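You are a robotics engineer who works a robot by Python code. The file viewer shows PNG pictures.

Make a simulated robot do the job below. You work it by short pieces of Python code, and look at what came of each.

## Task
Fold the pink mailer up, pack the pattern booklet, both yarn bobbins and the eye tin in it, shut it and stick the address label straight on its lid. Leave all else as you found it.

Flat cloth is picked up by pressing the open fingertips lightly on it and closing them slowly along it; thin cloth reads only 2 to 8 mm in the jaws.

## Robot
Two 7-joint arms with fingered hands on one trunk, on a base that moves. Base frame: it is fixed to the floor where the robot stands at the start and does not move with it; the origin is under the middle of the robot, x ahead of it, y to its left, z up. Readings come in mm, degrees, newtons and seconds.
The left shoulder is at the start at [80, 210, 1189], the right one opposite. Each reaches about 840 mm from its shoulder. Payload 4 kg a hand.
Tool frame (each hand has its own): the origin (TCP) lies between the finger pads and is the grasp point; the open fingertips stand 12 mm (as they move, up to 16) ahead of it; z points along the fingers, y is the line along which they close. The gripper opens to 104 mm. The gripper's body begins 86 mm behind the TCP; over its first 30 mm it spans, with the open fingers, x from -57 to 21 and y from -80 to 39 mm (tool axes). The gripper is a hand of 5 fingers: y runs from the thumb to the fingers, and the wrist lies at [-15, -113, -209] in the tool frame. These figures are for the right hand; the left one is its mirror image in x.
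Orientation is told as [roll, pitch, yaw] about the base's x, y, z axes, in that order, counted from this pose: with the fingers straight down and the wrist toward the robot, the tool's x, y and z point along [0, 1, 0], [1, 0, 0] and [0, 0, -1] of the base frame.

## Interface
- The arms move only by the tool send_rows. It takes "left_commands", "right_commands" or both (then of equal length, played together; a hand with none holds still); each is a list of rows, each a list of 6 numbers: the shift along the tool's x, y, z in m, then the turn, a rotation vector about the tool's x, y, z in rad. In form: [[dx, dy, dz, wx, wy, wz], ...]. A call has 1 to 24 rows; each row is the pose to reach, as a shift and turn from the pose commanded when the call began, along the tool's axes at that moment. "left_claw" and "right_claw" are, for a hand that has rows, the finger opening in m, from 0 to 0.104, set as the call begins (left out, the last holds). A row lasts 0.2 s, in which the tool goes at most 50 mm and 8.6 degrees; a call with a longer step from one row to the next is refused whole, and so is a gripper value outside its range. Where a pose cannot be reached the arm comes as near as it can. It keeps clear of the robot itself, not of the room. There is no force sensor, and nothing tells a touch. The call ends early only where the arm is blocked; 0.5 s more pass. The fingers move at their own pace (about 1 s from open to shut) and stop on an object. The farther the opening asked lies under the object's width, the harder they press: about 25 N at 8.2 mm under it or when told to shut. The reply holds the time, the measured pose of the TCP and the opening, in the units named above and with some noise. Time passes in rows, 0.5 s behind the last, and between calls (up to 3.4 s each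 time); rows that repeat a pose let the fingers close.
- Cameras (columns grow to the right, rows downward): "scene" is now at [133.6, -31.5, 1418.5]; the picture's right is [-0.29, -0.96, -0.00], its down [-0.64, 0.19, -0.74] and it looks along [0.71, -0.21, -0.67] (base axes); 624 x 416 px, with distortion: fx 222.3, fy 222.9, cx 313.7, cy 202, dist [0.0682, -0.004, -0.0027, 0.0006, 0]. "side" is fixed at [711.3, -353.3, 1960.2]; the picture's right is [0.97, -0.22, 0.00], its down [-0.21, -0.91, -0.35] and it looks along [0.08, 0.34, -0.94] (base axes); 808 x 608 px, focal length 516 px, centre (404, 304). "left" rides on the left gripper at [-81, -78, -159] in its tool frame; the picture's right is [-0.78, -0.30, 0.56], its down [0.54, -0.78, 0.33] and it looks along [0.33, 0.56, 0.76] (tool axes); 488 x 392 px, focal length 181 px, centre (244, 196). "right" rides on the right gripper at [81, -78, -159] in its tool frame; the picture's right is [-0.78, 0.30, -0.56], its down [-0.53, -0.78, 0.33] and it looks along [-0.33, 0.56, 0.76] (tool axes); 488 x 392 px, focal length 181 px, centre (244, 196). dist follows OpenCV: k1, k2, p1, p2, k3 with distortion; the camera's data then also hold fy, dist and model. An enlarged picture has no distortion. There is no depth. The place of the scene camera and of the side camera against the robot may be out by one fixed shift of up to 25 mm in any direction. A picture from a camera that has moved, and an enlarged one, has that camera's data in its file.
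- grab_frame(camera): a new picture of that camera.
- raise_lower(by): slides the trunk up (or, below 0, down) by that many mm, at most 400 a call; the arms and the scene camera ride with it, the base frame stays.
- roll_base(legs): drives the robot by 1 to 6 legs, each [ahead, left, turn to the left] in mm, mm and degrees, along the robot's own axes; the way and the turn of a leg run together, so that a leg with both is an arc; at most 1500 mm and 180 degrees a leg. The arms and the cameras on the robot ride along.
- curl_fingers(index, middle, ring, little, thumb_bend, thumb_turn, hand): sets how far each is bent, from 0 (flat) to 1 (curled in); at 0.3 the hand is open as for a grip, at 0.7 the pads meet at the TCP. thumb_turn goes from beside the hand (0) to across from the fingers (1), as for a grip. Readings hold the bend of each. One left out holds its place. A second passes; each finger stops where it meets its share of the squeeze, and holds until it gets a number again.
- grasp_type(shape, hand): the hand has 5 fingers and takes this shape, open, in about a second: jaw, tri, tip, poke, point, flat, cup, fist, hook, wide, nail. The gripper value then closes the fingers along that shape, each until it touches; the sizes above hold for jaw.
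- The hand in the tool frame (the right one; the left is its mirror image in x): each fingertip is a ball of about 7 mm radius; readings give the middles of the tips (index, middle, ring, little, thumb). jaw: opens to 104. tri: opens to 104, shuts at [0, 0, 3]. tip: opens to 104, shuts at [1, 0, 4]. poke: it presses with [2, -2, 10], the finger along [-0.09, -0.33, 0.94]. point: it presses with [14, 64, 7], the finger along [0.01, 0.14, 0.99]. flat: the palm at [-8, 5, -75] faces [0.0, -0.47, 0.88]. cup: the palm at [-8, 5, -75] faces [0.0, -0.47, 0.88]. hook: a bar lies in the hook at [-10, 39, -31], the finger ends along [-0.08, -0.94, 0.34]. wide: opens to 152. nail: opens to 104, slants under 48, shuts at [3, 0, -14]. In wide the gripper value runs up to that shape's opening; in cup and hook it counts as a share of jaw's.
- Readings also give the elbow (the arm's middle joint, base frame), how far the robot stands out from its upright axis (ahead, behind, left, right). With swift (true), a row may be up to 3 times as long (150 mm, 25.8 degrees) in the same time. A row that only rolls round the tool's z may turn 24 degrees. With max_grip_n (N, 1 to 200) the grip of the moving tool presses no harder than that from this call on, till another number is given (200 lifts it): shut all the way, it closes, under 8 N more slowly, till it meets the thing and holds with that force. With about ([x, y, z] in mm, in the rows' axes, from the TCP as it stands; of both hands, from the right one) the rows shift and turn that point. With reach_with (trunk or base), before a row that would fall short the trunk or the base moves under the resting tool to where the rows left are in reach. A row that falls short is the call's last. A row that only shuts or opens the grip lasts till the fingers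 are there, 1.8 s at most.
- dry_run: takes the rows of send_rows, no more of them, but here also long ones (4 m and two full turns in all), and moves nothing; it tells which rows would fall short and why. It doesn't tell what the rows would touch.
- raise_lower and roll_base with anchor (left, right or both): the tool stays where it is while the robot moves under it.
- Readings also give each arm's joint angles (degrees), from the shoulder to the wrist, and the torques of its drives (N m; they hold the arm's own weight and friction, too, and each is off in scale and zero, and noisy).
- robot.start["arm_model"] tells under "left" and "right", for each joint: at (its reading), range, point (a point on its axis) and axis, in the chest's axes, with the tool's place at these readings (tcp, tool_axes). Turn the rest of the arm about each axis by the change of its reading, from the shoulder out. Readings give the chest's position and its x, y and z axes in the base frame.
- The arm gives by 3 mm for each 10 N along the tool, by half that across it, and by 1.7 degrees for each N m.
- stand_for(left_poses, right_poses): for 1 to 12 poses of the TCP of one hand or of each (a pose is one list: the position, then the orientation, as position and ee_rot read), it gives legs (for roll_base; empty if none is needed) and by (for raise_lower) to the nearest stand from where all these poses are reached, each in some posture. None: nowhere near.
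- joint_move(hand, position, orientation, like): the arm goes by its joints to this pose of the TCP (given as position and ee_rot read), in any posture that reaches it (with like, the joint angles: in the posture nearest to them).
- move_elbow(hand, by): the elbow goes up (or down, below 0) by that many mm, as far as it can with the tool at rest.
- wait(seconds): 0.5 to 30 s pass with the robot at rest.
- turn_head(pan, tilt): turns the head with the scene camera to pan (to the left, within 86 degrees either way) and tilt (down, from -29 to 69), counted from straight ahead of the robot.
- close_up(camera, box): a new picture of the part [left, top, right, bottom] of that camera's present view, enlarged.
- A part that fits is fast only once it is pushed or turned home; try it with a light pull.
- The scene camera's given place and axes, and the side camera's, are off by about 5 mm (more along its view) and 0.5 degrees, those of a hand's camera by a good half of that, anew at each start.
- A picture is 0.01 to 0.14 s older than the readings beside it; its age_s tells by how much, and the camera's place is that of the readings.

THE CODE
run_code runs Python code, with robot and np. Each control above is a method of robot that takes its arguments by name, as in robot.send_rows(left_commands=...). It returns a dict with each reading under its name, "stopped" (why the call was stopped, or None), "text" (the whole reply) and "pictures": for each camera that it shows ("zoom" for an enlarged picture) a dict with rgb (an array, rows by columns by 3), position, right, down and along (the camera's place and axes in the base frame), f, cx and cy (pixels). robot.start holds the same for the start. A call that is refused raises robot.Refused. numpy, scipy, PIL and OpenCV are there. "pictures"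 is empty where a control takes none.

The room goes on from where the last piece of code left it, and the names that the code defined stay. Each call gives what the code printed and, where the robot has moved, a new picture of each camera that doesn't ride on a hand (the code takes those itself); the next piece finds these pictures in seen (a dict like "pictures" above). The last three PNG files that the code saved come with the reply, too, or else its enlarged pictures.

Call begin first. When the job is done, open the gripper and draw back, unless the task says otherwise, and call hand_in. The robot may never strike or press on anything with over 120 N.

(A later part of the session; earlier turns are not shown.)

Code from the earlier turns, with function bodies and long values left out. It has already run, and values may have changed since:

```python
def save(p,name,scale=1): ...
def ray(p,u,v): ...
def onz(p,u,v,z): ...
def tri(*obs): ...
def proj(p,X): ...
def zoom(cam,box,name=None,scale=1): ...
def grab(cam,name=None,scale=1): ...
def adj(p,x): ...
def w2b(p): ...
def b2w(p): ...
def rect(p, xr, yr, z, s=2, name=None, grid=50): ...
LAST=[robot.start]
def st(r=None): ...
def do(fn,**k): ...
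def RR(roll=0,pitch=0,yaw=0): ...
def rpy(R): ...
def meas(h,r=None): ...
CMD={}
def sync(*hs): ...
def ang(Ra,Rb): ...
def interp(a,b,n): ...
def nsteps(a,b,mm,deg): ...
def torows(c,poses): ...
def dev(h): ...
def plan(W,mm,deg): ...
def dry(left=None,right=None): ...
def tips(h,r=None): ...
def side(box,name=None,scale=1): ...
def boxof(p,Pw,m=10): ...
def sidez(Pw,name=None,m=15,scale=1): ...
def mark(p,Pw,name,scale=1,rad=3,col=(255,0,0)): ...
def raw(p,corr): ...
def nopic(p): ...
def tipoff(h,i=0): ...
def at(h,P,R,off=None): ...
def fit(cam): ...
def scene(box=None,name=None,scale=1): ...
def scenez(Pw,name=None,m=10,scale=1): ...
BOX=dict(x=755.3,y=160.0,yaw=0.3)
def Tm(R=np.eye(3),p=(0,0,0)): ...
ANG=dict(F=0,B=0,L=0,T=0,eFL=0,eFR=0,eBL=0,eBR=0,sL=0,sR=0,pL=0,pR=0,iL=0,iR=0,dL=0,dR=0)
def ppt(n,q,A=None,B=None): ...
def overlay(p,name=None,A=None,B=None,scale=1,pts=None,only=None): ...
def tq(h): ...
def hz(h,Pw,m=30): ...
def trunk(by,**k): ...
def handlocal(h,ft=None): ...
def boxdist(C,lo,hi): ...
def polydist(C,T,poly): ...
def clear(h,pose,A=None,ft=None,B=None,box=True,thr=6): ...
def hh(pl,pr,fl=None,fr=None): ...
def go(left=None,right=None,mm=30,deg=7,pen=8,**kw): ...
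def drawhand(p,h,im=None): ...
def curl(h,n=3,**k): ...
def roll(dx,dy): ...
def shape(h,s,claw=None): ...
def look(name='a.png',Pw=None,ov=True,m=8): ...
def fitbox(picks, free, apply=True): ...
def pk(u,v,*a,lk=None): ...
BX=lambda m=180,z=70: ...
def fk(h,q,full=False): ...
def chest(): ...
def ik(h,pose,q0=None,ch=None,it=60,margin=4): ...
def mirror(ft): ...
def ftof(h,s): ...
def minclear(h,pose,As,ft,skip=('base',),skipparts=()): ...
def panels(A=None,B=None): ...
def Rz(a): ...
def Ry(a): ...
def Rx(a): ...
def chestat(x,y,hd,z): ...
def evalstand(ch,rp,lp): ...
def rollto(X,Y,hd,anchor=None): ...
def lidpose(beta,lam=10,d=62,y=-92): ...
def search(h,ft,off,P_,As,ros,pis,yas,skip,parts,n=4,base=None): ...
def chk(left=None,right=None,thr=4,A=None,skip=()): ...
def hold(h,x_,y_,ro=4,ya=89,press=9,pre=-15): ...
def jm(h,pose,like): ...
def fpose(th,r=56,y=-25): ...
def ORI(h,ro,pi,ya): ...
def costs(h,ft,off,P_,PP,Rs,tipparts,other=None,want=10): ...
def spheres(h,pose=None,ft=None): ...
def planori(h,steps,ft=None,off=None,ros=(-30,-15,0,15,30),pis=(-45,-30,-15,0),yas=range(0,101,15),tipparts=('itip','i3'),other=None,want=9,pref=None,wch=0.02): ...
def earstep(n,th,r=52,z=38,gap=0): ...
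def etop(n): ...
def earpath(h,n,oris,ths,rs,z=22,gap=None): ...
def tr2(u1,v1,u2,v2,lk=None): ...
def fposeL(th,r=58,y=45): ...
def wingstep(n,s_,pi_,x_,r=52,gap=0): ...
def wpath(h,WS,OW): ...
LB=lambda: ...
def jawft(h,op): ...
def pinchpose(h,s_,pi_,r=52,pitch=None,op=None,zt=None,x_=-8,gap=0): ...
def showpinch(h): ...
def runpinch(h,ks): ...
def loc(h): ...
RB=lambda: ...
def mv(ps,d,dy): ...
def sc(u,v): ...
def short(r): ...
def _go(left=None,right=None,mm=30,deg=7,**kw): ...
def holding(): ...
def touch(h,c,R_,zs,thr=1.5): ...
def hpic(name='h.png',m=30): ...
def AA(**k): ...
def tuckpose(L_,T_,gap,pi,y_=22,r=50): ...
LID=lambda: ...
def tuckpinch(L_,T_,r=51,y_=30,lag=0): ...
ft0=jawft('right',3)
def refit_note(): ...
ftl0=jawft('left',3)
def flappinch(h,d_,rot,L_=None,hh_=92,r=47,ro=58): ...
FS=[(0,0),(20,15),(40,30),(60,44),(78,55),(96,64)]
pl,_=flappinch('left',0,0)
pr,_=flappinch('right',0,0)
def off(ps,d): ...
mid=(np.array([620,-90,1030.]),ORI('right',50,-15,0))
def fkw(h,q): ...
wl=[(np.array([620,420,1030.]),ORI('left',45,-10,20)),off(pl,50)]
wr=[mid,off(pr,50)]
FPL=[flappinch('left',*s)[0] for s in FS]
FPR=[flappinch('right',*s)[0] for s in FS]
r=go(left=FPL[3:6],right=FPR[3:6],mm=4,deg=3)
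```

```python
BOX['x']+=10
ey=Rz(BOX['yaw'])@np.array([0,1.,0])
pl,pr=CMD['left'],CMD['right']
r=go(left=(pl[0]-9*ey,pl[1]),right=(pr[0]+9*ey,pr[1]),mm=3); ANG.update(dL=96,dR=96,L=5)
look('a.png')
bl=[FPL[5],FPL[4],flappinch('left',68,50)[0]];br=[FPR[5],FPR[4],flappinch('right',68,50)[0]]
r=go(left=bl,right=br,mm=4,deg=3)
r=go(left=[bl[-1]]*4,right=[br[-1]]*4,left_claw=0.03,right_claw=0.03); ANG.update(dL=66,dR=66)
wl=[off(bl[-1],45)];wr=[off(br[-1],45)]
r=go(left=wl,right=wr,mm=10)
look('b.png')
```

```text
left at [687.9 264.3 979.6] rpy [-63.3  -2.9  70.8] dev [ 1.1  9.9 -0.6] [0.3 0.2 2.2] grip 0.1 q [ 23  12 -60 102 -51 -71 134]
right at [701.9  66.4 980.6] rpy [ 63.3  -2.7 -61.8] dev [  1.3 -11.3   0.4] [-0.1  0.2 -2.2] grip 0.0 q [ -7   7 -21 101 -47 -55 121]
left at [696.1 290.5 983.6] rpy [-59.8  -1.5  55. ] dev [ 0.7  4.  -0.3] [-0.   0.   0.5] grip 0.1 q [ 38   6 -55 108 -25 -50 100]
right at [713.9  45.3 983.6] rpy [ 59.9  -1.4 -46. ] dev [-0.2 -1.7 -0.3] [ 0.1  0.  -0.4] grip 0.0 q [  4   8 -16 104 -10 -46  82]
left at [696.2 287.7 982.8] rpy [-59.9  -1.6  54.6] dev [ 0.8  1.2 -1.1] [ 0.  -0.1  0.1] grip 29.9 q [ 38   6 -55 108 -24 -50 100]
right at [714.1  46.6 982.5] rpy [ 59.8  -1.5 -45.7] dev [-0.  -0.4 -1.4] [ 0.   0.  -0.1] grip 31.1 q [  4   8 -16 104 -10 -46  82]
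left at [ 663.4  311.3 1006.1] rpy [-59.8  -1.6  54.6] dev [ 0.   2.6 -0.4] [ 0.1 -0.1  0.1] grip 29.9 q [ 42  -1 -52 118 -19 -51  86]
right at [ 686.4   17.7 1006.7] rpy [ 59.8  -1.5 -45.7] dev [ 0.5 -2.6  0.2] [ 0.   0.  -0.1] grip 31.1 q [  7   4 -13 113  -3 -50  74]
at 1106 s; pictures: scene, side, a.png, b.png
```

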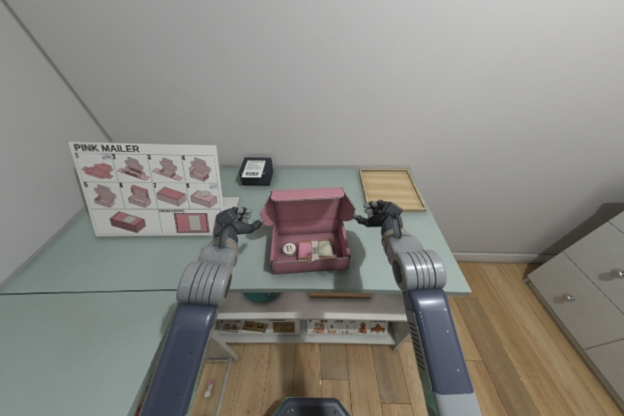

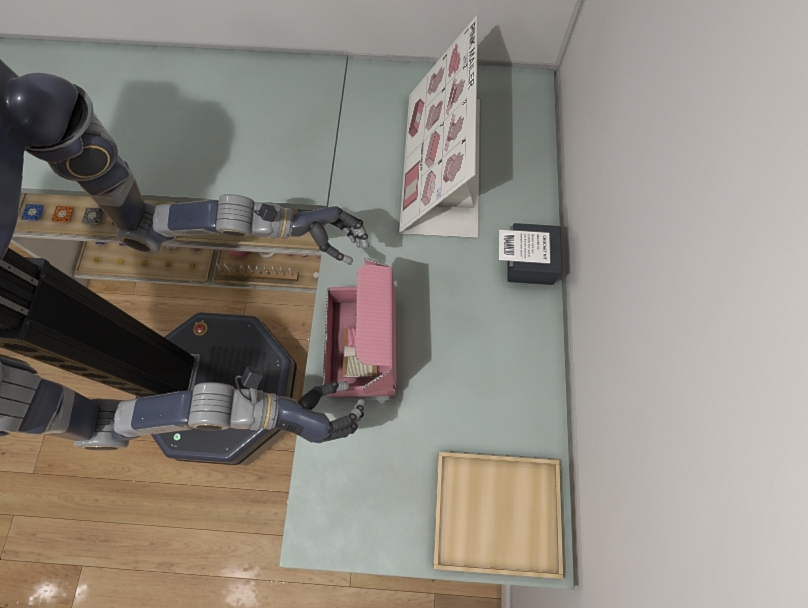

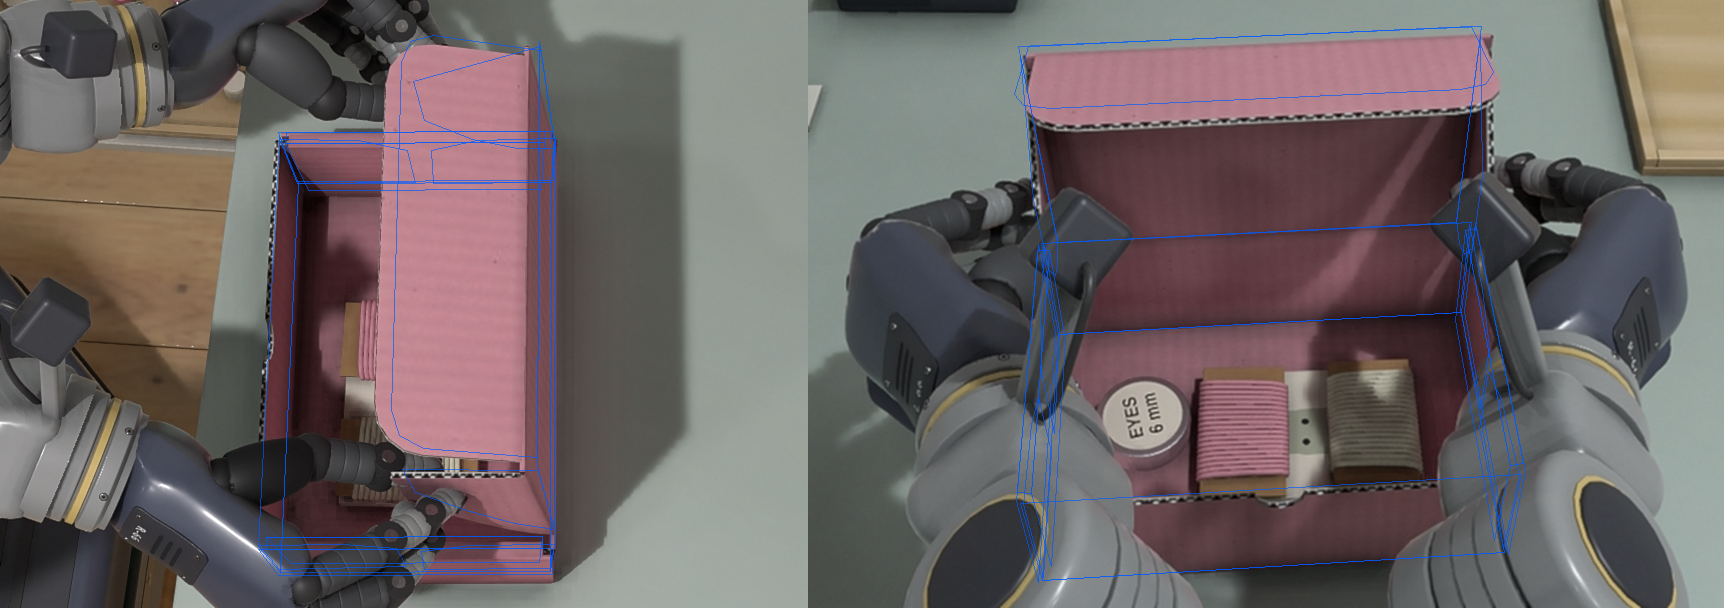

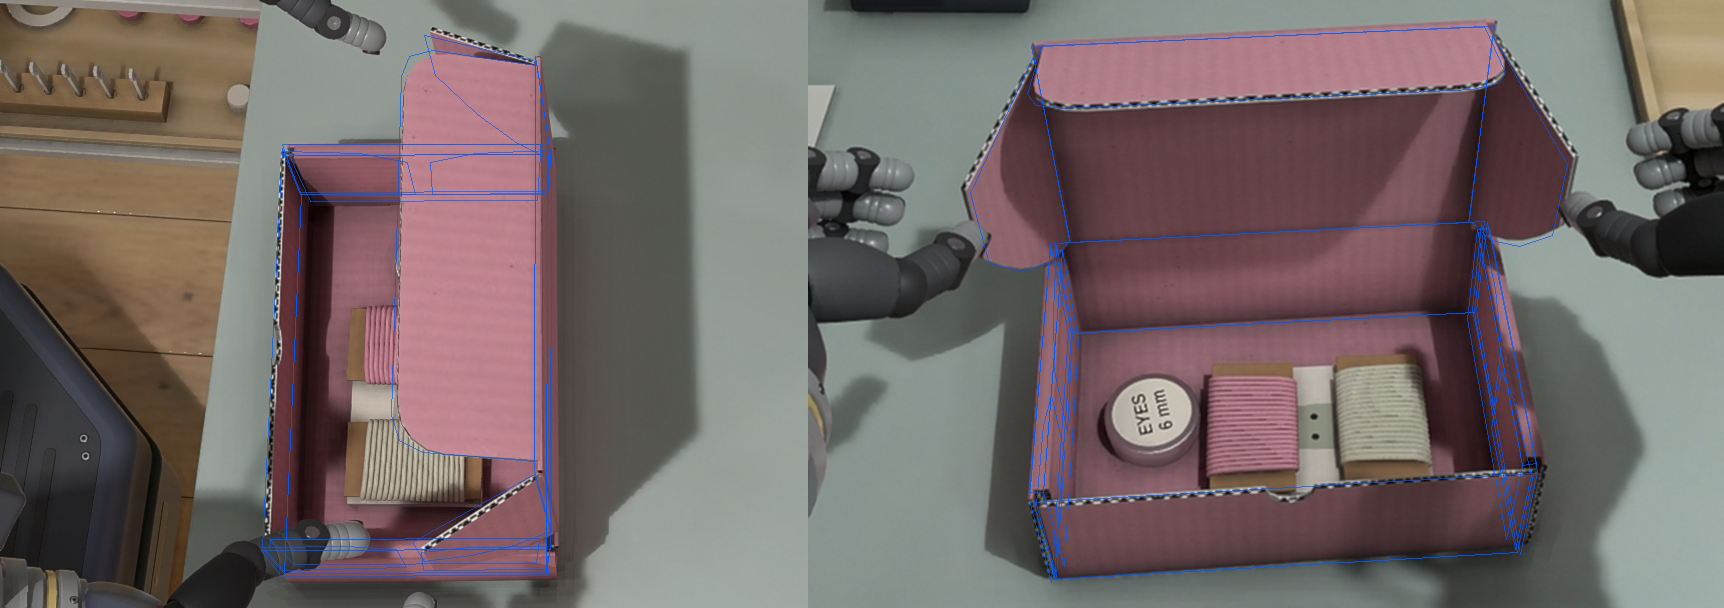

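```python
wl=[(np.array([620,400,1020.]),ORI('left',50,-10,-10)),(np.array([620,420,1010.]),ORI('left',35,-20,45))]
wr=[(np.array([640,-70,1020.]),ORI('right',50,-10,-10)),(np.array([640,-90,1010.]),ORI('right',35,-20,45))]
chk(left=wl,right=wr)
go(left=wl,right=wr,mm=25,max_grip_n=200)
for h in('left','right'): shape(h,'point'); curl(h,index=0.05)
look('a.png')
```

```text
chk {} hands ('ttip', 'ttip', 252.4)
left at [ 620.2  420.6 1010.4] rpy [-34.8 -20.1 -44.9] dev [0.2 0.6 0.4] [ 0.1 -0.2  0.2] grip 29.9 q [  53   47  -35   66   93 -101  -42]
right at [ 640.5  -90.7 1009.6] rpy [ 35.  -20.2  45.1] dev [ 0.5 -0.7 -0.4] [ 0.1 -0.1  0.1] grip 31.1 q [  35   44   -8   64   76 -109  -43]
left [[-14.0, 62.3, -1.1], [8.9, -7.2, -57.9], [24.5, -9.6, -63.1], [36.8, -10.3, -66.2], [-17.8, 30.9, -26.1]] [0.29, 1.0, 1.0, 1.0, 0.99, 0.87]
left [[-10.8, 91.0, -18.1], [8.9, -7.2, -57.9], [24.5, -9.6, -63.1], [36.8, -10.3, -66.2], [-17.8, 30.9, -26.1]] [0.06, 1.0, 1.0, 1.0, 0.99, 0.87]
right [[13.6, 63.6, 0.1], [-9.8, -6.6, -58.6], [-25.2, -9.1, -62.5], [-37.0, -9.8, -66.6], [17.5, 30.7, -26.7]] [0.29, 1.0, 1.0, 1.0, 0.98, 0.87]
right [[11.5, 91.8, -19.0], [-9.8, -6.6, -58.6], [-25.2, -9.1, -62.5], [-37.0, -9.8, -66.6], [17.5, 30.7, -26.7]] [0.05, 1.0, 1.0, 1.0, 0.98, 0.87]
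at 1119 s; pictures: scene, side, a.png
```

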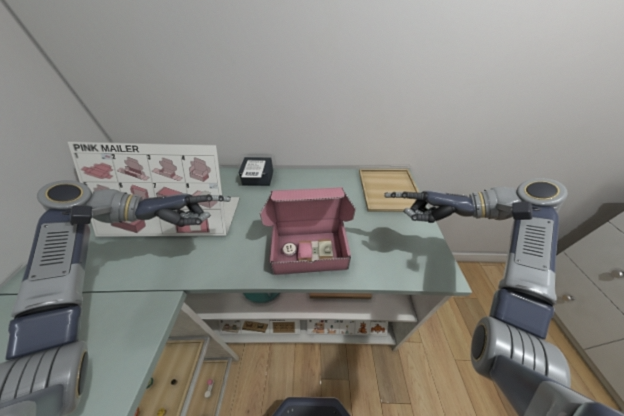

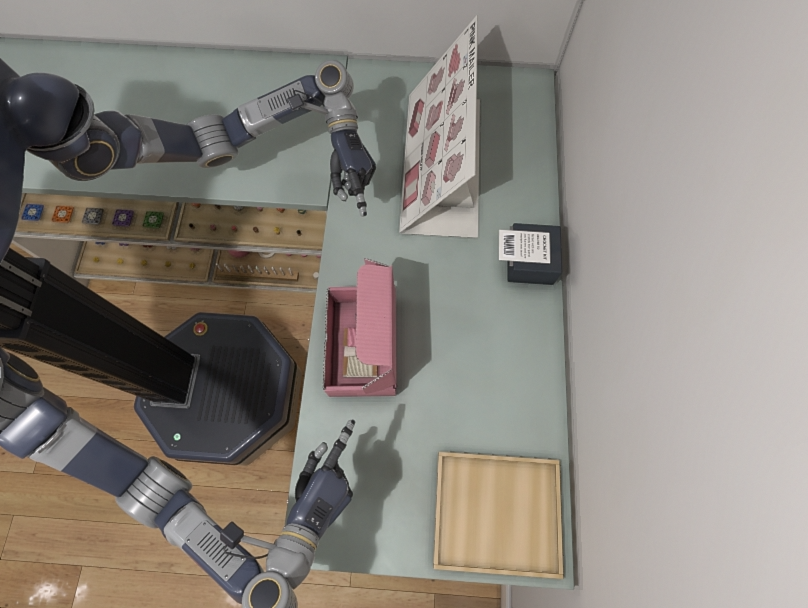

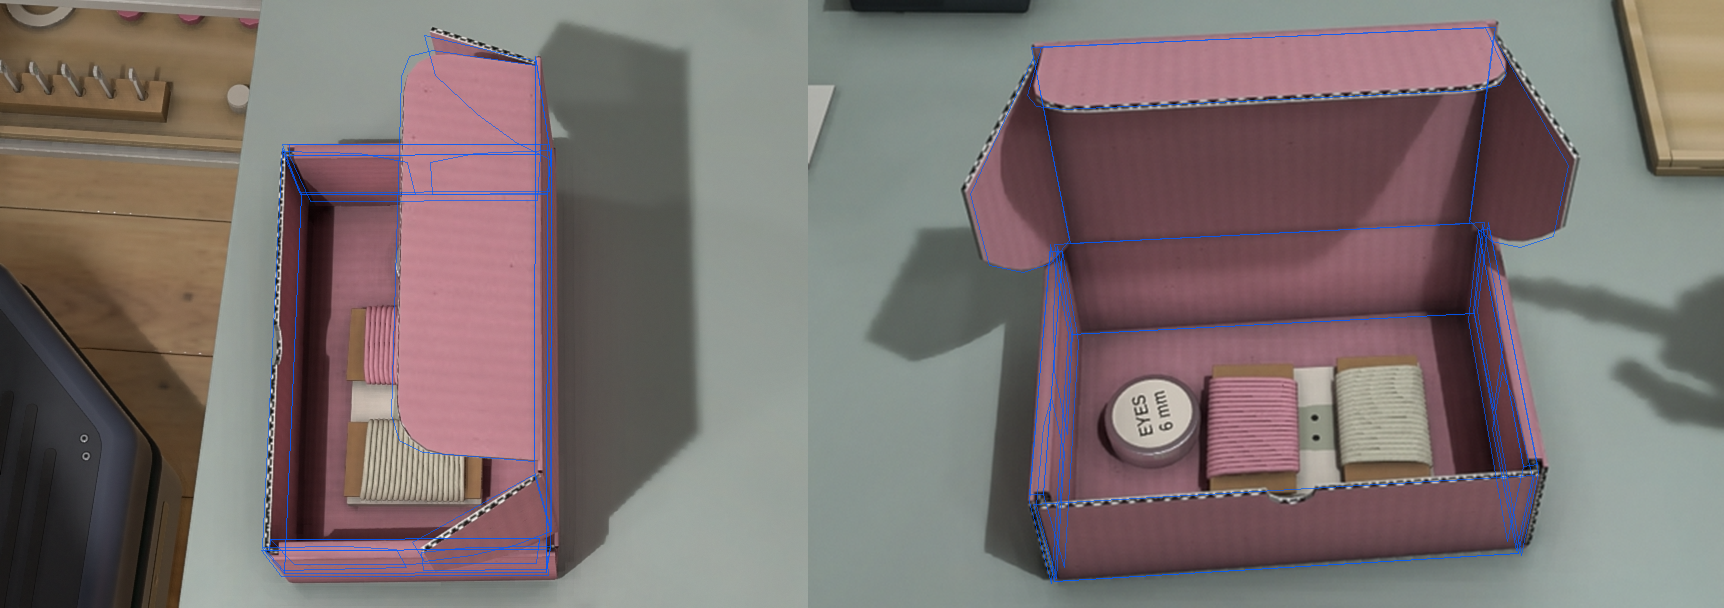

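```python
fitbox([pk(432,29,'dL',(111,63.5)),pk(423,549,'dR',(111,-63.5)),pk(287,151,'F',(-72.5,110.5)),pk(267,548,'F',(-72.5,-110.5)),pk(1033,47,'L',(140,102.5)),pk(1496,23,'L',(140,-102.5)),pk(400,260,'T',(67,-80),(67,80)),pk(1270,98,'T',(67,-80),(67,80)),pk(964,189,'dL',(111,63.5)),pk(1578,157,'dR',(111,-63.5)),pk(1036,507,'F',(-72.5,110.5)),pk(1538,472,'F',(-72.5,-110.5)),pk(1260,231,'L',(0,-100),(0,100)),pk(1260,324,'B',(0,-100),(0,100)),pk(540,472,'L',(140,-102.5)),pk(539,57,'L',(140,102.5))],['x','y','yaw','F','B','L','T','dL','dR'])
FT={h:LAST[0][h+'_fingertips'] for h in('left','right')}
def sq(h,d_,phi,gap=0,o=(30,-10,50),hr=(101,43)):
    n=h[0].upper();sg=1 if n=='L' else -1;B_=ANG['B'] if phi>80 else 89.5
    A_=AA(dL=d_,dR=d_,B=B_,L=180-B_-phi)
    return at(h,ppt('d'+n,(hr[0],sg*hr[1],-8.2-gap),A_),Rz(BOX['yaw'])@ORI(h,*o),FT[h][0]),A_
ph0=180-ANG['B']-ANG['L'];print(ph0)
SQ=[(63,ph0,15),(63,ph0,0),(80,ph0-2,0),(97,ph0-5,0),(97,70,0),(97,60,0),(97,50,0),(97,42,0),(97,35,0)]
print(ORI('right',30,-10,50)@np.array([.09,.73,.68]))
ql=qr=None
for s in SQ:
    pl,A_=sq('left',*s);pr,_=sq('right',*s)
    ql,el,_,ell=ik('left',pl,ql,it=120);qr,er,_,elr=ik('right',pr,qr,it=120)
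    print(np.round(s),clear('left',pl,A_,thr=9),clear('right',pr,A_,thr=9),round(el),np.round(ql).astype(int),round(er),np.round(qr).astype(int))
```

```text
{'x': 677.6, 'y': 164.0, 'yaw': 4.8, 'F': 89.7, 'B': 86.2, 'L': 6.1, 'T': 68.6, 'dL': 62.0, 'dR': 62.3} res mm [-0.2  0.3 -0.5  1.1 -1.8 -0.2 -0.4  1.4 -0.4 -0.8 -0.5  0.1 -0.1  0.  -0.4 -0.  -0.8  0.1 -0.1 -2.  -0.7 -0.2  0.  -0.  -0.   0.   0.1  0.1]
87.69113026985129
[ 0.2   0.89 -0.41]
[63. 88. 15.] [] [] 0 [ 44  46 -38  66  81 -93 -39] 0 [  25   52  -14   46   67 -102  -52]
[63. 88.  0.] [('dL', 'itip', 0.1)] [('dR', 'itip', 0.1)] 0 [ 43  43 -36  69  78 -93 -37] 0 [  24   50  -13   51   66 -102  -50]
[80. 86.  0.] [('dL', 'itip', 0.1)] [('dR', 'itip', 0.1)] 0 [ 42  40 -34  72  76 -94 -36] 0 [  24   47  -12   55   65 -103  -48]
[97. 83.  0.] [('dL', 'itip', 0.1)] [('dR', 'itip', 0.1)] 0 [ 40  38 -32  75  74 -94 -35] 0 [  23   44  -11   59   64 -103  -46]
[97 70  0] [('dL', 'itip', 0.1)] [('dR', 'itip', 0.1)] 0 [ 42  32 -31  80  71 -96 -36] 0 [  24   39  -11   65   63 -104  -46]
[97 60  0] [('dL', 'itip', 0.1)] [('dR', 'itip', 0.1)] 0 [ 42  28 -29  81  69 -97 -38] 0 [  25   36  -10   67   63 -104  -48]
[97 50  0] [('dL', 'itip', 0.1)] [('dR', 'itip', 0.1)] 0 [ 42  25 -27  82  67 -97 -40] 0 [  25   33  -10   67   62 -104  -50]
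[97 42  0] [('dL', 'itip', 0.1)] [('dR', 'itip', 0.1)] 0 [ 41  23 -25  82  65 -97 -43] 0 [  25   32   -9   67   61 -103  -52]
[97 35  0] [('dL', 'itip', 0.1)] [('dR', 'itip', 0.1)] 0 [ 40  21 -23  81  64 -97 -45] 0 [  25   30   -9   66   60 -103  -54]
at 1119 s; pictures: none, as the robot has not moved
```

```python
SL_=[sq('left',*s)[0] for s in SQ];SR_=[sq('right',*s)[0] for s in SQ]
chk(left=SL_[0],right=SR_[0])
go(left=SL_[0],right=SR_[0],mm=15)
go(left=SL_[1:4],right=SR_[1:4],mm=4); ANG.update(sq('left',*SQ[3])[1])
T0=panels()['base'][0]
print([np.round((tips(h)[0]-T0[:3,3])@T0[:3,:3],1) for h in('left','right')],[LAST[0][h+'_fingertips'][0] for h in('left','right')])
look('a.png')
```

```text
chk {} hands ('itip', 'itip', 271.4)
left at [651.7 371.3 955.8] rpy [-29.8 -10.1 -45.4] dev [ 1.7  0.1 -1.1] [ 0.1 -0.2 -0.1] grip 45.8 q [ 46  46 -40  66  83 -92 -39]
right at [685.7 -46.2 953.7] rpy [ 30.3 -10.1  55. ] dev [ 1.1 -0.8 -1.9] [0.3 0.2 0.3] grip 46.5 q [  26   53  -15   47   68 -102  -52]
left at [630.1 333.5 953. ] rpy [-30.  -10.2 -44.8] dev [1.3 1.5 1.3] [-0.1 -0.1  0.4] grip 44.5 q [ 47  40 -43  76  80 -89 -33]
right at [658.3 -10.1 949.8] rpy [ 30.2 -10.1  54.8] dev [ 1.1  0.2 -0.7] [0.2 0.1 0.1] grip 47.7 q [  25   44  -15   60   67 -102  -45]
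[array([ 21.2, 107.4, 166.9]), array([  23.9, -106.5,  167. ])] [[-10.7, 90.0, -16.4], [9.5, 92.5, -20.6]]
at 1124 s; pictures: scene, side, a.png
```

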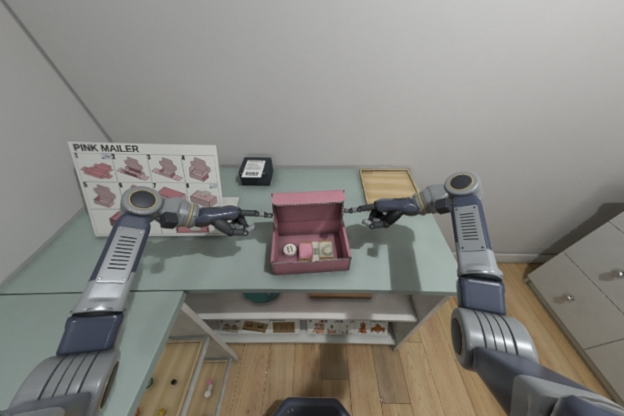

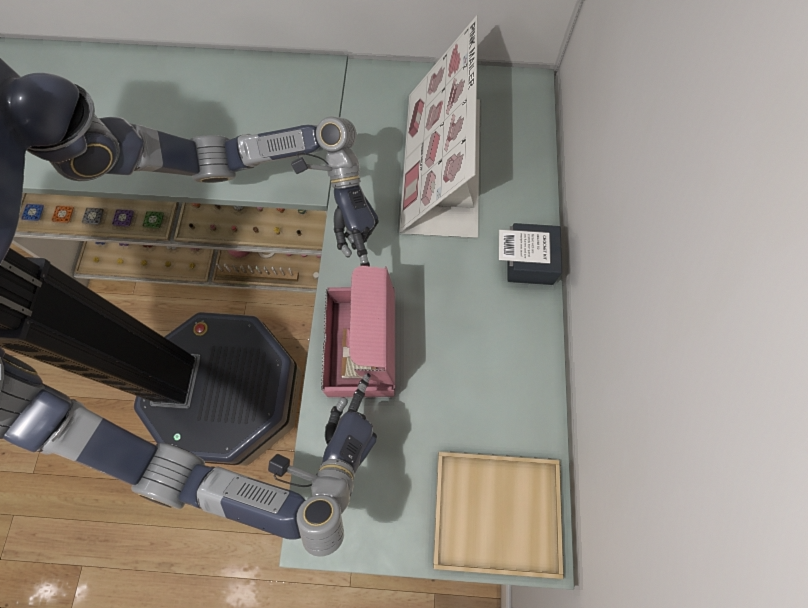

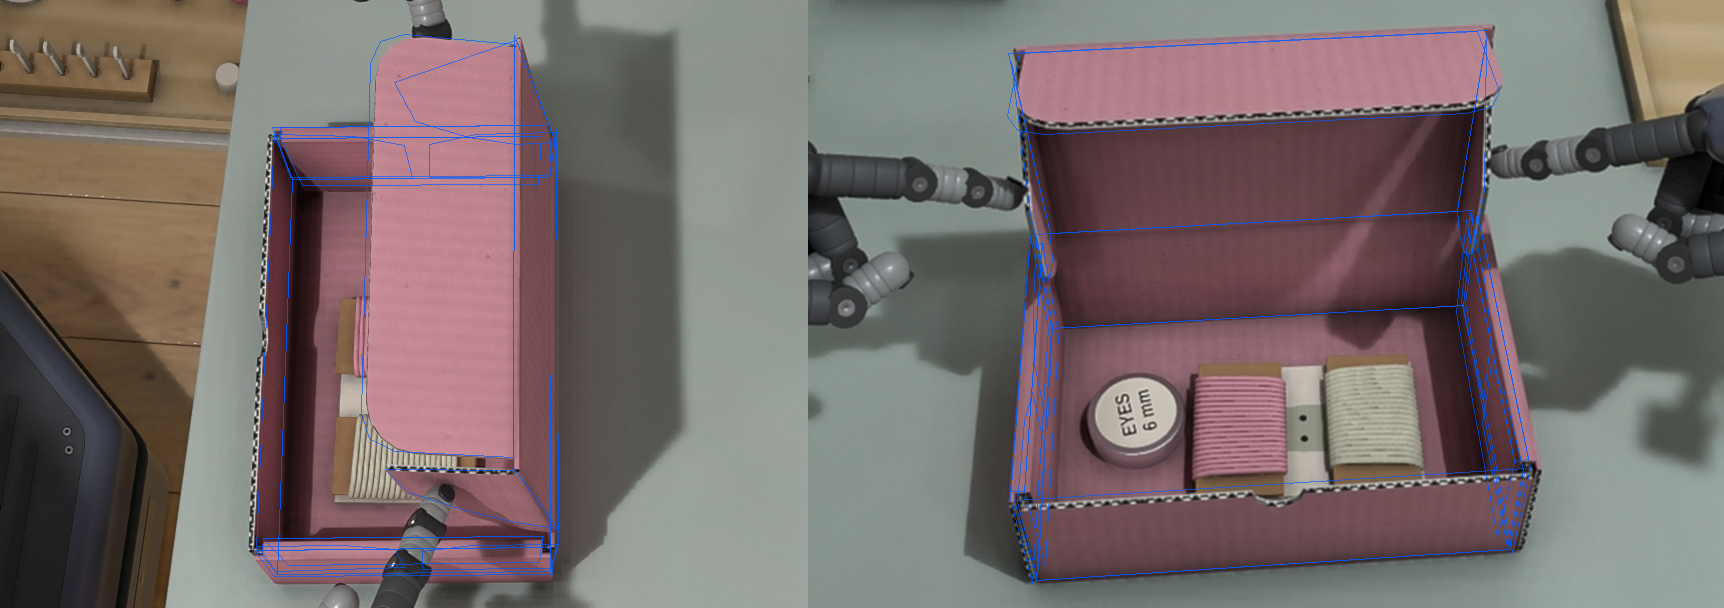

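```python
go(left=SL_[4:6],right=SR_[4:6],mm=4); ANG.update(sq('left',*SQ[5])[1])
print([np.round((tips(h)[0]-T0[:3,3])@T0[:3,:3],1) for h in('left','right')],[LAST[0][h+'_fingertips'][0] for h in('left','right')])
look('a.png')
```

```text
left at [593.9 330.9 923.9] rpy [-30. -10. -45.] dev [1.2 1.9 1. ] [-0.   0.   0.2] grip 43.7 q [ 52  32 -44  82  76 -91 -36]
right at [622.7 -14.1 920.3] rpy [ 30.3 -10.2  54.9] dev [ 1.7 -0.8 -1.3] [0.3 0.1 0.2] grip 60.9 q [  28   36  -16   67   66 -103  -47]
[array([-17.5, 107.9, 137.8]), array([  -1.7, -104.5,  155.9])] [[-12.2, 88.4, -16.2], [12.7, 104.6, -37.8]]
at 1127 s; pictures: scene, side, a.png
```

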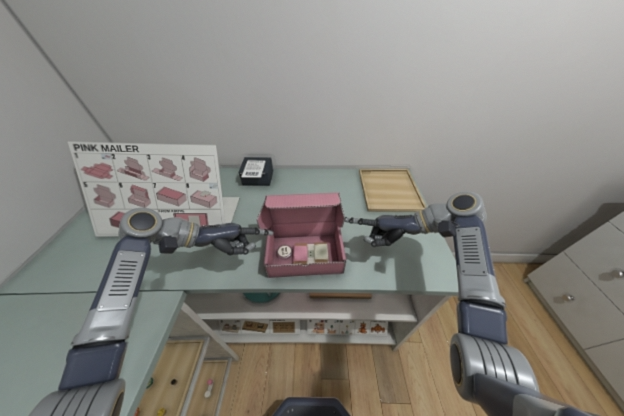

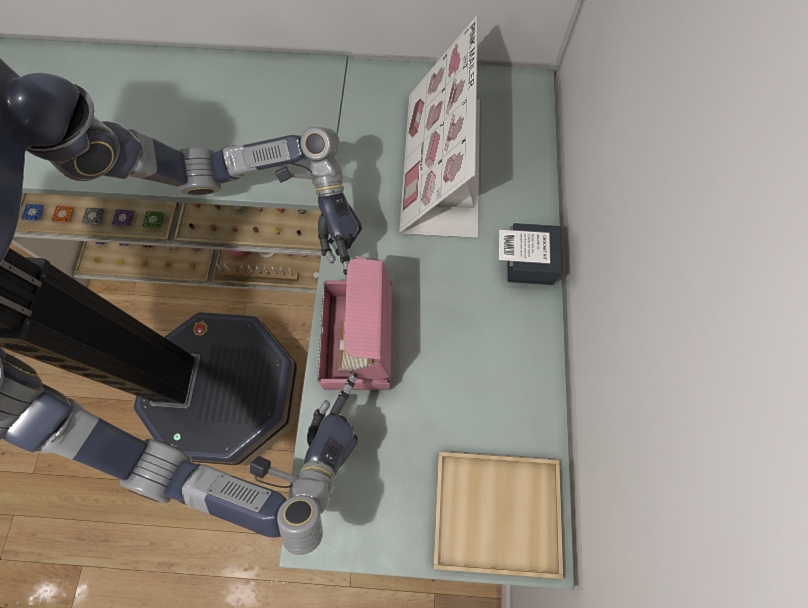

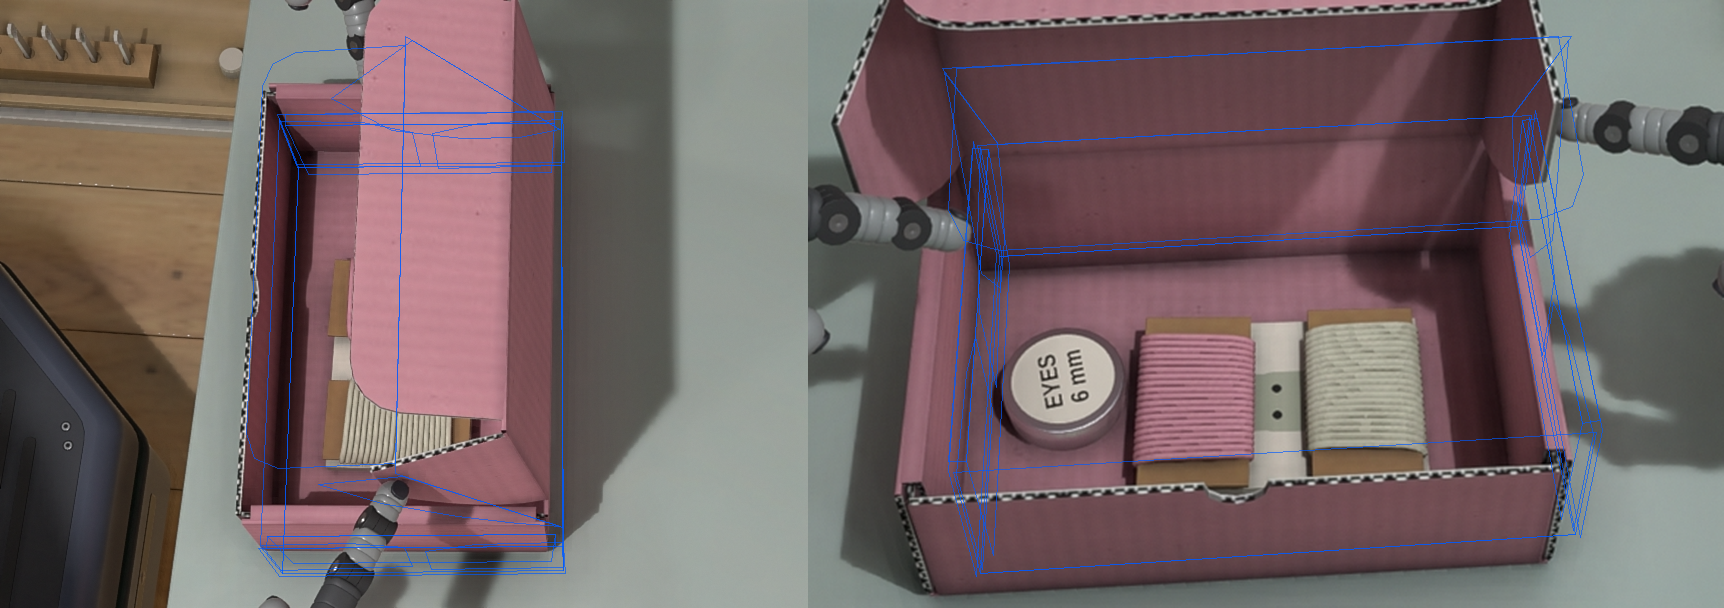

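```python
pl,pr=CMD['left'],CMD['right']
go(left=[(pl[0]+[-25,10,5],pl[1]),(pl[0]+[-30,80,30],pl[1])],right=[(pr[0]+[0,-25,12],pr[1]),(pr[0]+[-20,-70,35],pr[1])],mm=8)
for h in('left','right'): shape(h,'jaw',claw=0.034)
BOX.update(x=668,y=179,yaw=4); ANG.update(B=88,L=8,dL=62,dR=62)
look('a.png')
```

```text
left at [562.2 409.  952.5] rpy [-30. -10. -45.] dev [-0.5  0.1 -0.4] [-0.   0.   0.2] grip 43.7 q [  62   36  -42   82   81 -102  -39]
right at [601.8 -84.  957. ] rpy [ 30.3 -10.1  54.9] dev [ 0.8 -0.7  0.4] [0.3 0.2 0.2] grip 63.2 q [  41   41  -23   68   74 -110  -46]
left [[-6.5, 24.3, 4.4], [10.5, 24.0, 3.8], [26.7, 25.5, -0.6], [42.1, 27.0, -11.8], [0.1, -24.5, 2.2]] [0.57, 0.57, 0.57, 0.57, 0.56, 1.0]
right [[5.9, 23.7, 4.4], [-11.3, 24.3, 4.9], [-26.9, 24.6, 0.0], [-43.0, 27.5, -12.1], [0.0, -25.4, 2.8]] [0.57, 0.57, 0.57, 0.57, 0.56, 1.0]
at 1139 s; pictures: scene, side, a.png
```

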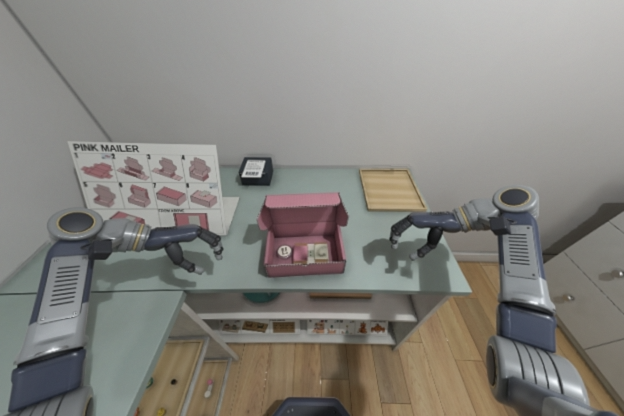

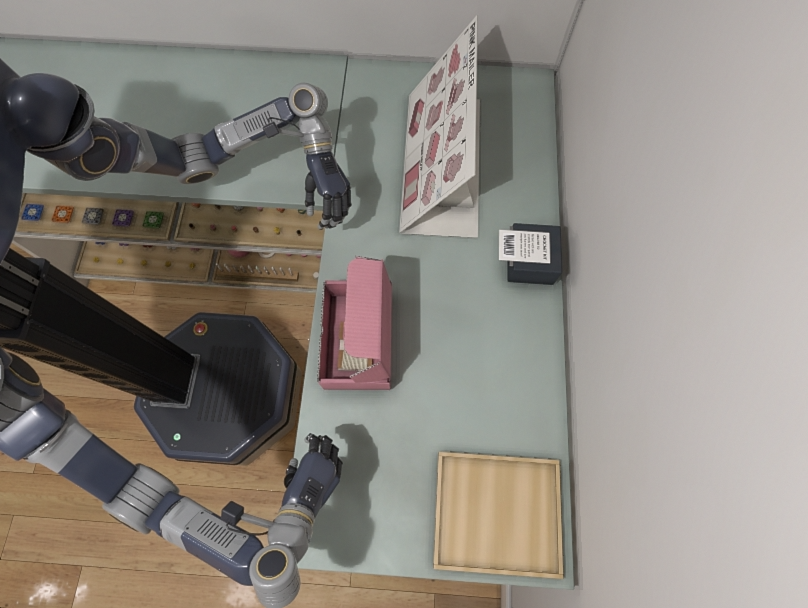

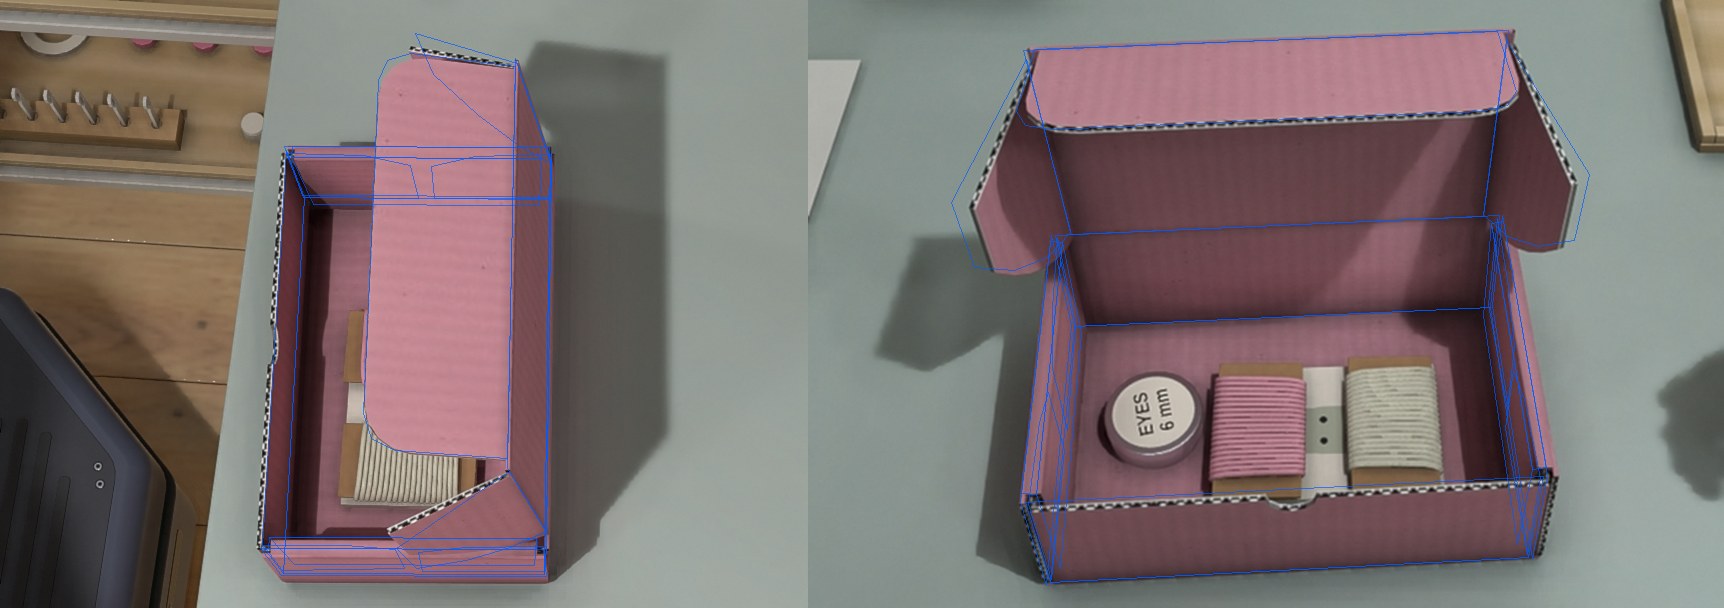

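```python
fitbox([pk(411,48,'dL',(111,63.5)),pk(388,532,'dR',(111,-63.5)),pk(285,154,'F',(-72.5,110.5)),pk(262,548,'F',(-72.5,-110.5)),pk(1030,49,'L',(140,102.5)),pk(1514,31,'L',(140,-102.5)),pk(372,260,'T',(67,-80),(67,80)),pk(1270,122,'T',(67,-80),(67,80)),pk(973,208,'dL',(111,63.5)),pk(1575,184,'dR',(111,-63.5)),pk(1028,509,'F',(-72.5,110.5)),pk(1549,484,'F',(-72.5,-110.5)),pk(1260,226,'L',(0,-100),(0,100)),pk(1260,319,'B',(0,-100),(0,100)),pk(509,470,'L',(140,-102.5)),pk(518,61,'L',(140,102.5))],['x','y','yaw','F','B','L','T','dL','dR'])
def fp2(h,d_,phi,rot,ro,pit=0,hr=(97,48),B_=None):
    n=h[0].upper();sg=1 if n=='L' else -1;B_=B_ or 89.5;A_=AA(dL=d_,dR=d_,B=B_,L=180-B_-phi)
    R_=Rz(BOX['yaw'])@Ry(-pit)@Rz(sg*rot)@ORI(h,ro,0,0)
    return (ppt('d'+n,(hr[0],sg*hr[1],0),A_),R_),A_
for hr in((97,48),(103,48),(105,42)):
  for ro in (35,45,55,65):
    out=[]
    for pit in (0,10,20):
        best=None
        for phi in range(80,29,-2):
            ps,A_=fp2('right',93,phi,66,ro,pit,hr); cl=[c for c in clear('right',ps,A_,ft0,thr=3) if c[0]!='dR' and not(c[0] in('sR','pR','iR','eFR','eBR') and False)]
            if cl and phi<70: break
            if not cl: best=phi
        out.append((pit,best,cl[:2]))
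    print(hr,ro,out)
```

```text
{'x': 667.6, 'y': 177.3, 'yaw': 3.9, 'F': 88.6, 'B': 87.3, 'L': 8.7, 'T': 69.3, 'dL': 68.9, 'dR': 71.0} res mm [-0.3  0.5  0.3  0.3 -0.8 -0.5 -1.9  0.7 -0.7 -0.1 -0.7 -0.2  0.5 -0.1 -0.4 -0.7 -0.6 -0.5  0.3 -1.3 -0.7 -1.4 -0.1 -0.  -0.4  1.1 -0.4  0.2]
(97, 48) 35 [(0, 80, [('T', 't1', -8.7)]), (10, 70, [('T', 't1', 2.6)]), (20, 60, [('T', 't1', 2.6)])]
(97, 48) 45 [(0, 70, [('T', 't1', 2.3)]), (10, 60, [('T', 't1', 2.3)]), (20, 50, [('T', 't1', 2.3)])]
(97, 48) 55 [(0, 60, [('T', 't1', 2.0)]), (10, 50, [('T', 't1', 2.0)]), (20, 48, [('sR', 'rtip', 2.0), ('pR', 'rtip', 2.0)])]
(97, 48) 65 [(0, 50, [('T', 't1', 1.7), ('sR', 'ltip', 1.7)]), (10, 52, [('sR', 'ltip', 1.8), ('pR', 'ltip', 1.8)]), (20, 54, [('sR', 'ltip', 2.4), ('pR', 'ltip', 2.4)])]
(103, 48) 35 [(0, None, [('T', 't1', -8.0)]), (10, 72, [('T', 't1', 0.8)]), (20, 62, [('T', 't1', 2.7)])]
(103, 48) 45 [(0, 72, [('T', 't1', 0.1)]), (10, 62, [('T', 't1', 2.0)]), (20, 52, [('T', 't1', 2.0)])]
(103, 48) 55 [(0, 62, [('T', 't1', 1.4)]), (10, 52, [('T', 't1', 1.4)]), (20, 46, [('sR', 'rtip', 2.6), ('pR', 'rtip', 2.6)])]
(103, 48) 65 [(0, 54, [('T', 't1', 2.7)]), (10, 50, [('sR', 'ltip', 2.3), ('pR', 'ltip', 2.3)]), (20, 50, [('sR', 'ltip', 1.2), ('pR', 'ltip', 1.2)])]
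(105, 42) 35 [(0, None, [('T', 't1', -12.1)]), (10, 78, [('T', 't1', -4.8)]), (20, 68, [('T', 't1', 2.7)])]
(105, 42) 45 [(0, 78, [('T', 't1', -5.7)]), (10, 68, [('T', 't1', 2.0)]), (20, 58, [('T', 't1', 2.0)])]
(105, 42) 55 [(0, 68, [('T', 't1', 1.3)]), (10, 58, [('T', 't1', 1.3)]), (20, 48, [('T', 't1', 1.3)])]
(105, 42) 65 [(0, 60, [('T', 't1', 2.7)]), (10, 50, [('T', 't1', 2.7)]), (20, 48, [('sR', 'ltip', 2.4), ('pR', 'ltip', 2.4)])]
at 1139 s; pictures: none, as the robot has not moved
```

```python
ph0=180-ANG['B']-ANG['L']; HR=(100,48); Bq=ANG['B']
ey=Rz(BOX['yaw'])@np.array([0,1.,0])
def fp3(h,d_,phi,rot,pit,inw=0,ro=56):
    ps,A_=fp2(h,d_,phi,rot,ro,pit,HR,Bq if phi>75 else 89.5); sg=1 if h=='left' else -1
    return (ps[0]-sg*inw*ey,ps[1]),A_
LS=[(70,ph0,54,6,0),(83,ph0,61,6,5),(96,ph0-1,66,7,12),(96,76,66,11,12),(96,68,66,16,12),(96,60,66,21,12),(96,54,66,24,9),(94,50,66,26,6)]
ql=[38,6,-55,108,-25,-50,100];qr=[4,8,-16,104,-10,-46,82]
for s in LS:
    pl,A_=fp3('left',*s);pr,_=fp3('right',*s); pl0=fp3('left',*s[:4])[0];pr0=fp3('right',*s[:4])[0]
    ql,el,_,ell=ik('left',pl,ql,it=120);qr,er,_,elr=ik('right',pr,qr,it=120)
    print(np.round(s),[c for c in clear('right',pr0,A_,ft0,thr=8) if c[0]!='dR'],hh(pl,pr,ftl0,ft0),round(el),np.round(ql).astype(int),round(er),np.round(qr).astype(int))
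pl,_=fp3('left',*LS[0]);pr,_=fp3('right',*LS[0])
wl=[(np.array([590,410,1020.]),ORI('left',50,-10,-10)),off(pl,50)];wr=[(np.array([610,-60,1020.]),ORI('right',50,-10,-10)),off(pr,50)]
chk(left=wl+[pl],right=wr+[pr]); dry(left=wl,right=wr)
go(left=wl,right=wr,mm=25); go(left=pl,right=pr,mm=10)
look('a.png')
```

```text
[70. 84. 54.  6.  0.] [] ('cam', 'cam', 166.1) 0 [ 34   0 -50 111 -33 -49 101] 0 [ -2   4 -17 107 -26 -47  96]
[83. 84. 61.  6.  5.] [] ('wrist', 'wrist', 85.2) 0 [ 25   5 -52 108 -45 -61 118] 0 [ -8   7 -19 105 -41 -55 112]
[96. 83. 66.  7. 12.] [] ('wrist', 'wrist', 12.3) 0 [ 15   9 -51 104 -52 -70 129] 0 [-14   9 -21 102 -50 -62 123]
[96 76 66 11 12] [] ('wrist', 'wrist', 12.3) 0 [ 14   3 -48 104 -61 -63 134] 0 [-14   4 -21 101 -57 -57 131]
[96 68 66 16 12] [] ('wrist', 'wrist', 12.3) 0 [ 13  -4 -45 102 -73 -56 144] 0 [-15  -1 -21 100 -68 -52 142]
[96 60 66 21 12] [] ('wrist', 'wrist', 12.3) 0 [ 10  -8 -42  98 -86 -52 157] 0 [-15  -4 -21  96 -81 -49 155]
[96 54 66 24  9] [] ('wrist', 'wrist', 18.3) 0 [  7 -10 -38  95 -94 -51 166] 0 [-15  -6 -21  93 -89 -48 165]
[94 50 66 26  6] [('sR', 'ltip', 3.7), ('pR', 'ltip', 3.7)] ('wrist', 'wrist', 27.6) 2 [-34  -8  -3  94 -90 -57 165] 1 [-32  -6  -5  93 -90 -49 165]
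chk {} hands ('cam', 'cam', 166.1)
every row is in reach
left fingertips at the last pose, as now bent (base frame): [[730.0, 129.0, 1017.0], [725.0, 136.0, 1002.0], [719.0, 146.0, 990.0], [709.0, 161.0, 983.0], [691.0, 100.0, 1009.0]]
right fingertips at the last pose, as now bent (base frame): [[657.0, -182.0, 1017.0], [650.0, -186.0, 1002.0], [640.0, -192.0, 990.0], [625.0, -202.0, 982.0], [635.0, -139.0, 1009.0]]
left at [ 643.6  319.3 1011.9] rpy [-61.1  -3.6  58.1] dev [ 1.9  0.2 -0.9] [-0.1 -0.2  0.1] grip 35.0 q [ 68 -21 -68 121 -21 -42  68]
right at [ 661.4   32.6 1011.7] rpy [ 61.   -3.7 -50.2] dev [ 0.4 -0.6 -1.1] [-0.  -0.2  0.1] grip 33.1 q [ 21  -1 -35 117 -20 -49  87]
left at [681.2 298.3 987.7] rpy [-60.9  -3.6  58.1] dev [ 1.7  1.  -0.8] [ 0.  -0.1  0.1] grip 35.0 q [ 82 -20 -84 111 -27 -38  75]
right at [695.3  58.  990.5] rpy [ 61.   -3.8 -50.1] dev [-0.2 -2.   2. ] [-0.1 -0.3  0.2] grip 33.1 q [ 18   5 -37 107 -26 -48  98]
at 1144 s; pictures: scene, side, a.png
```

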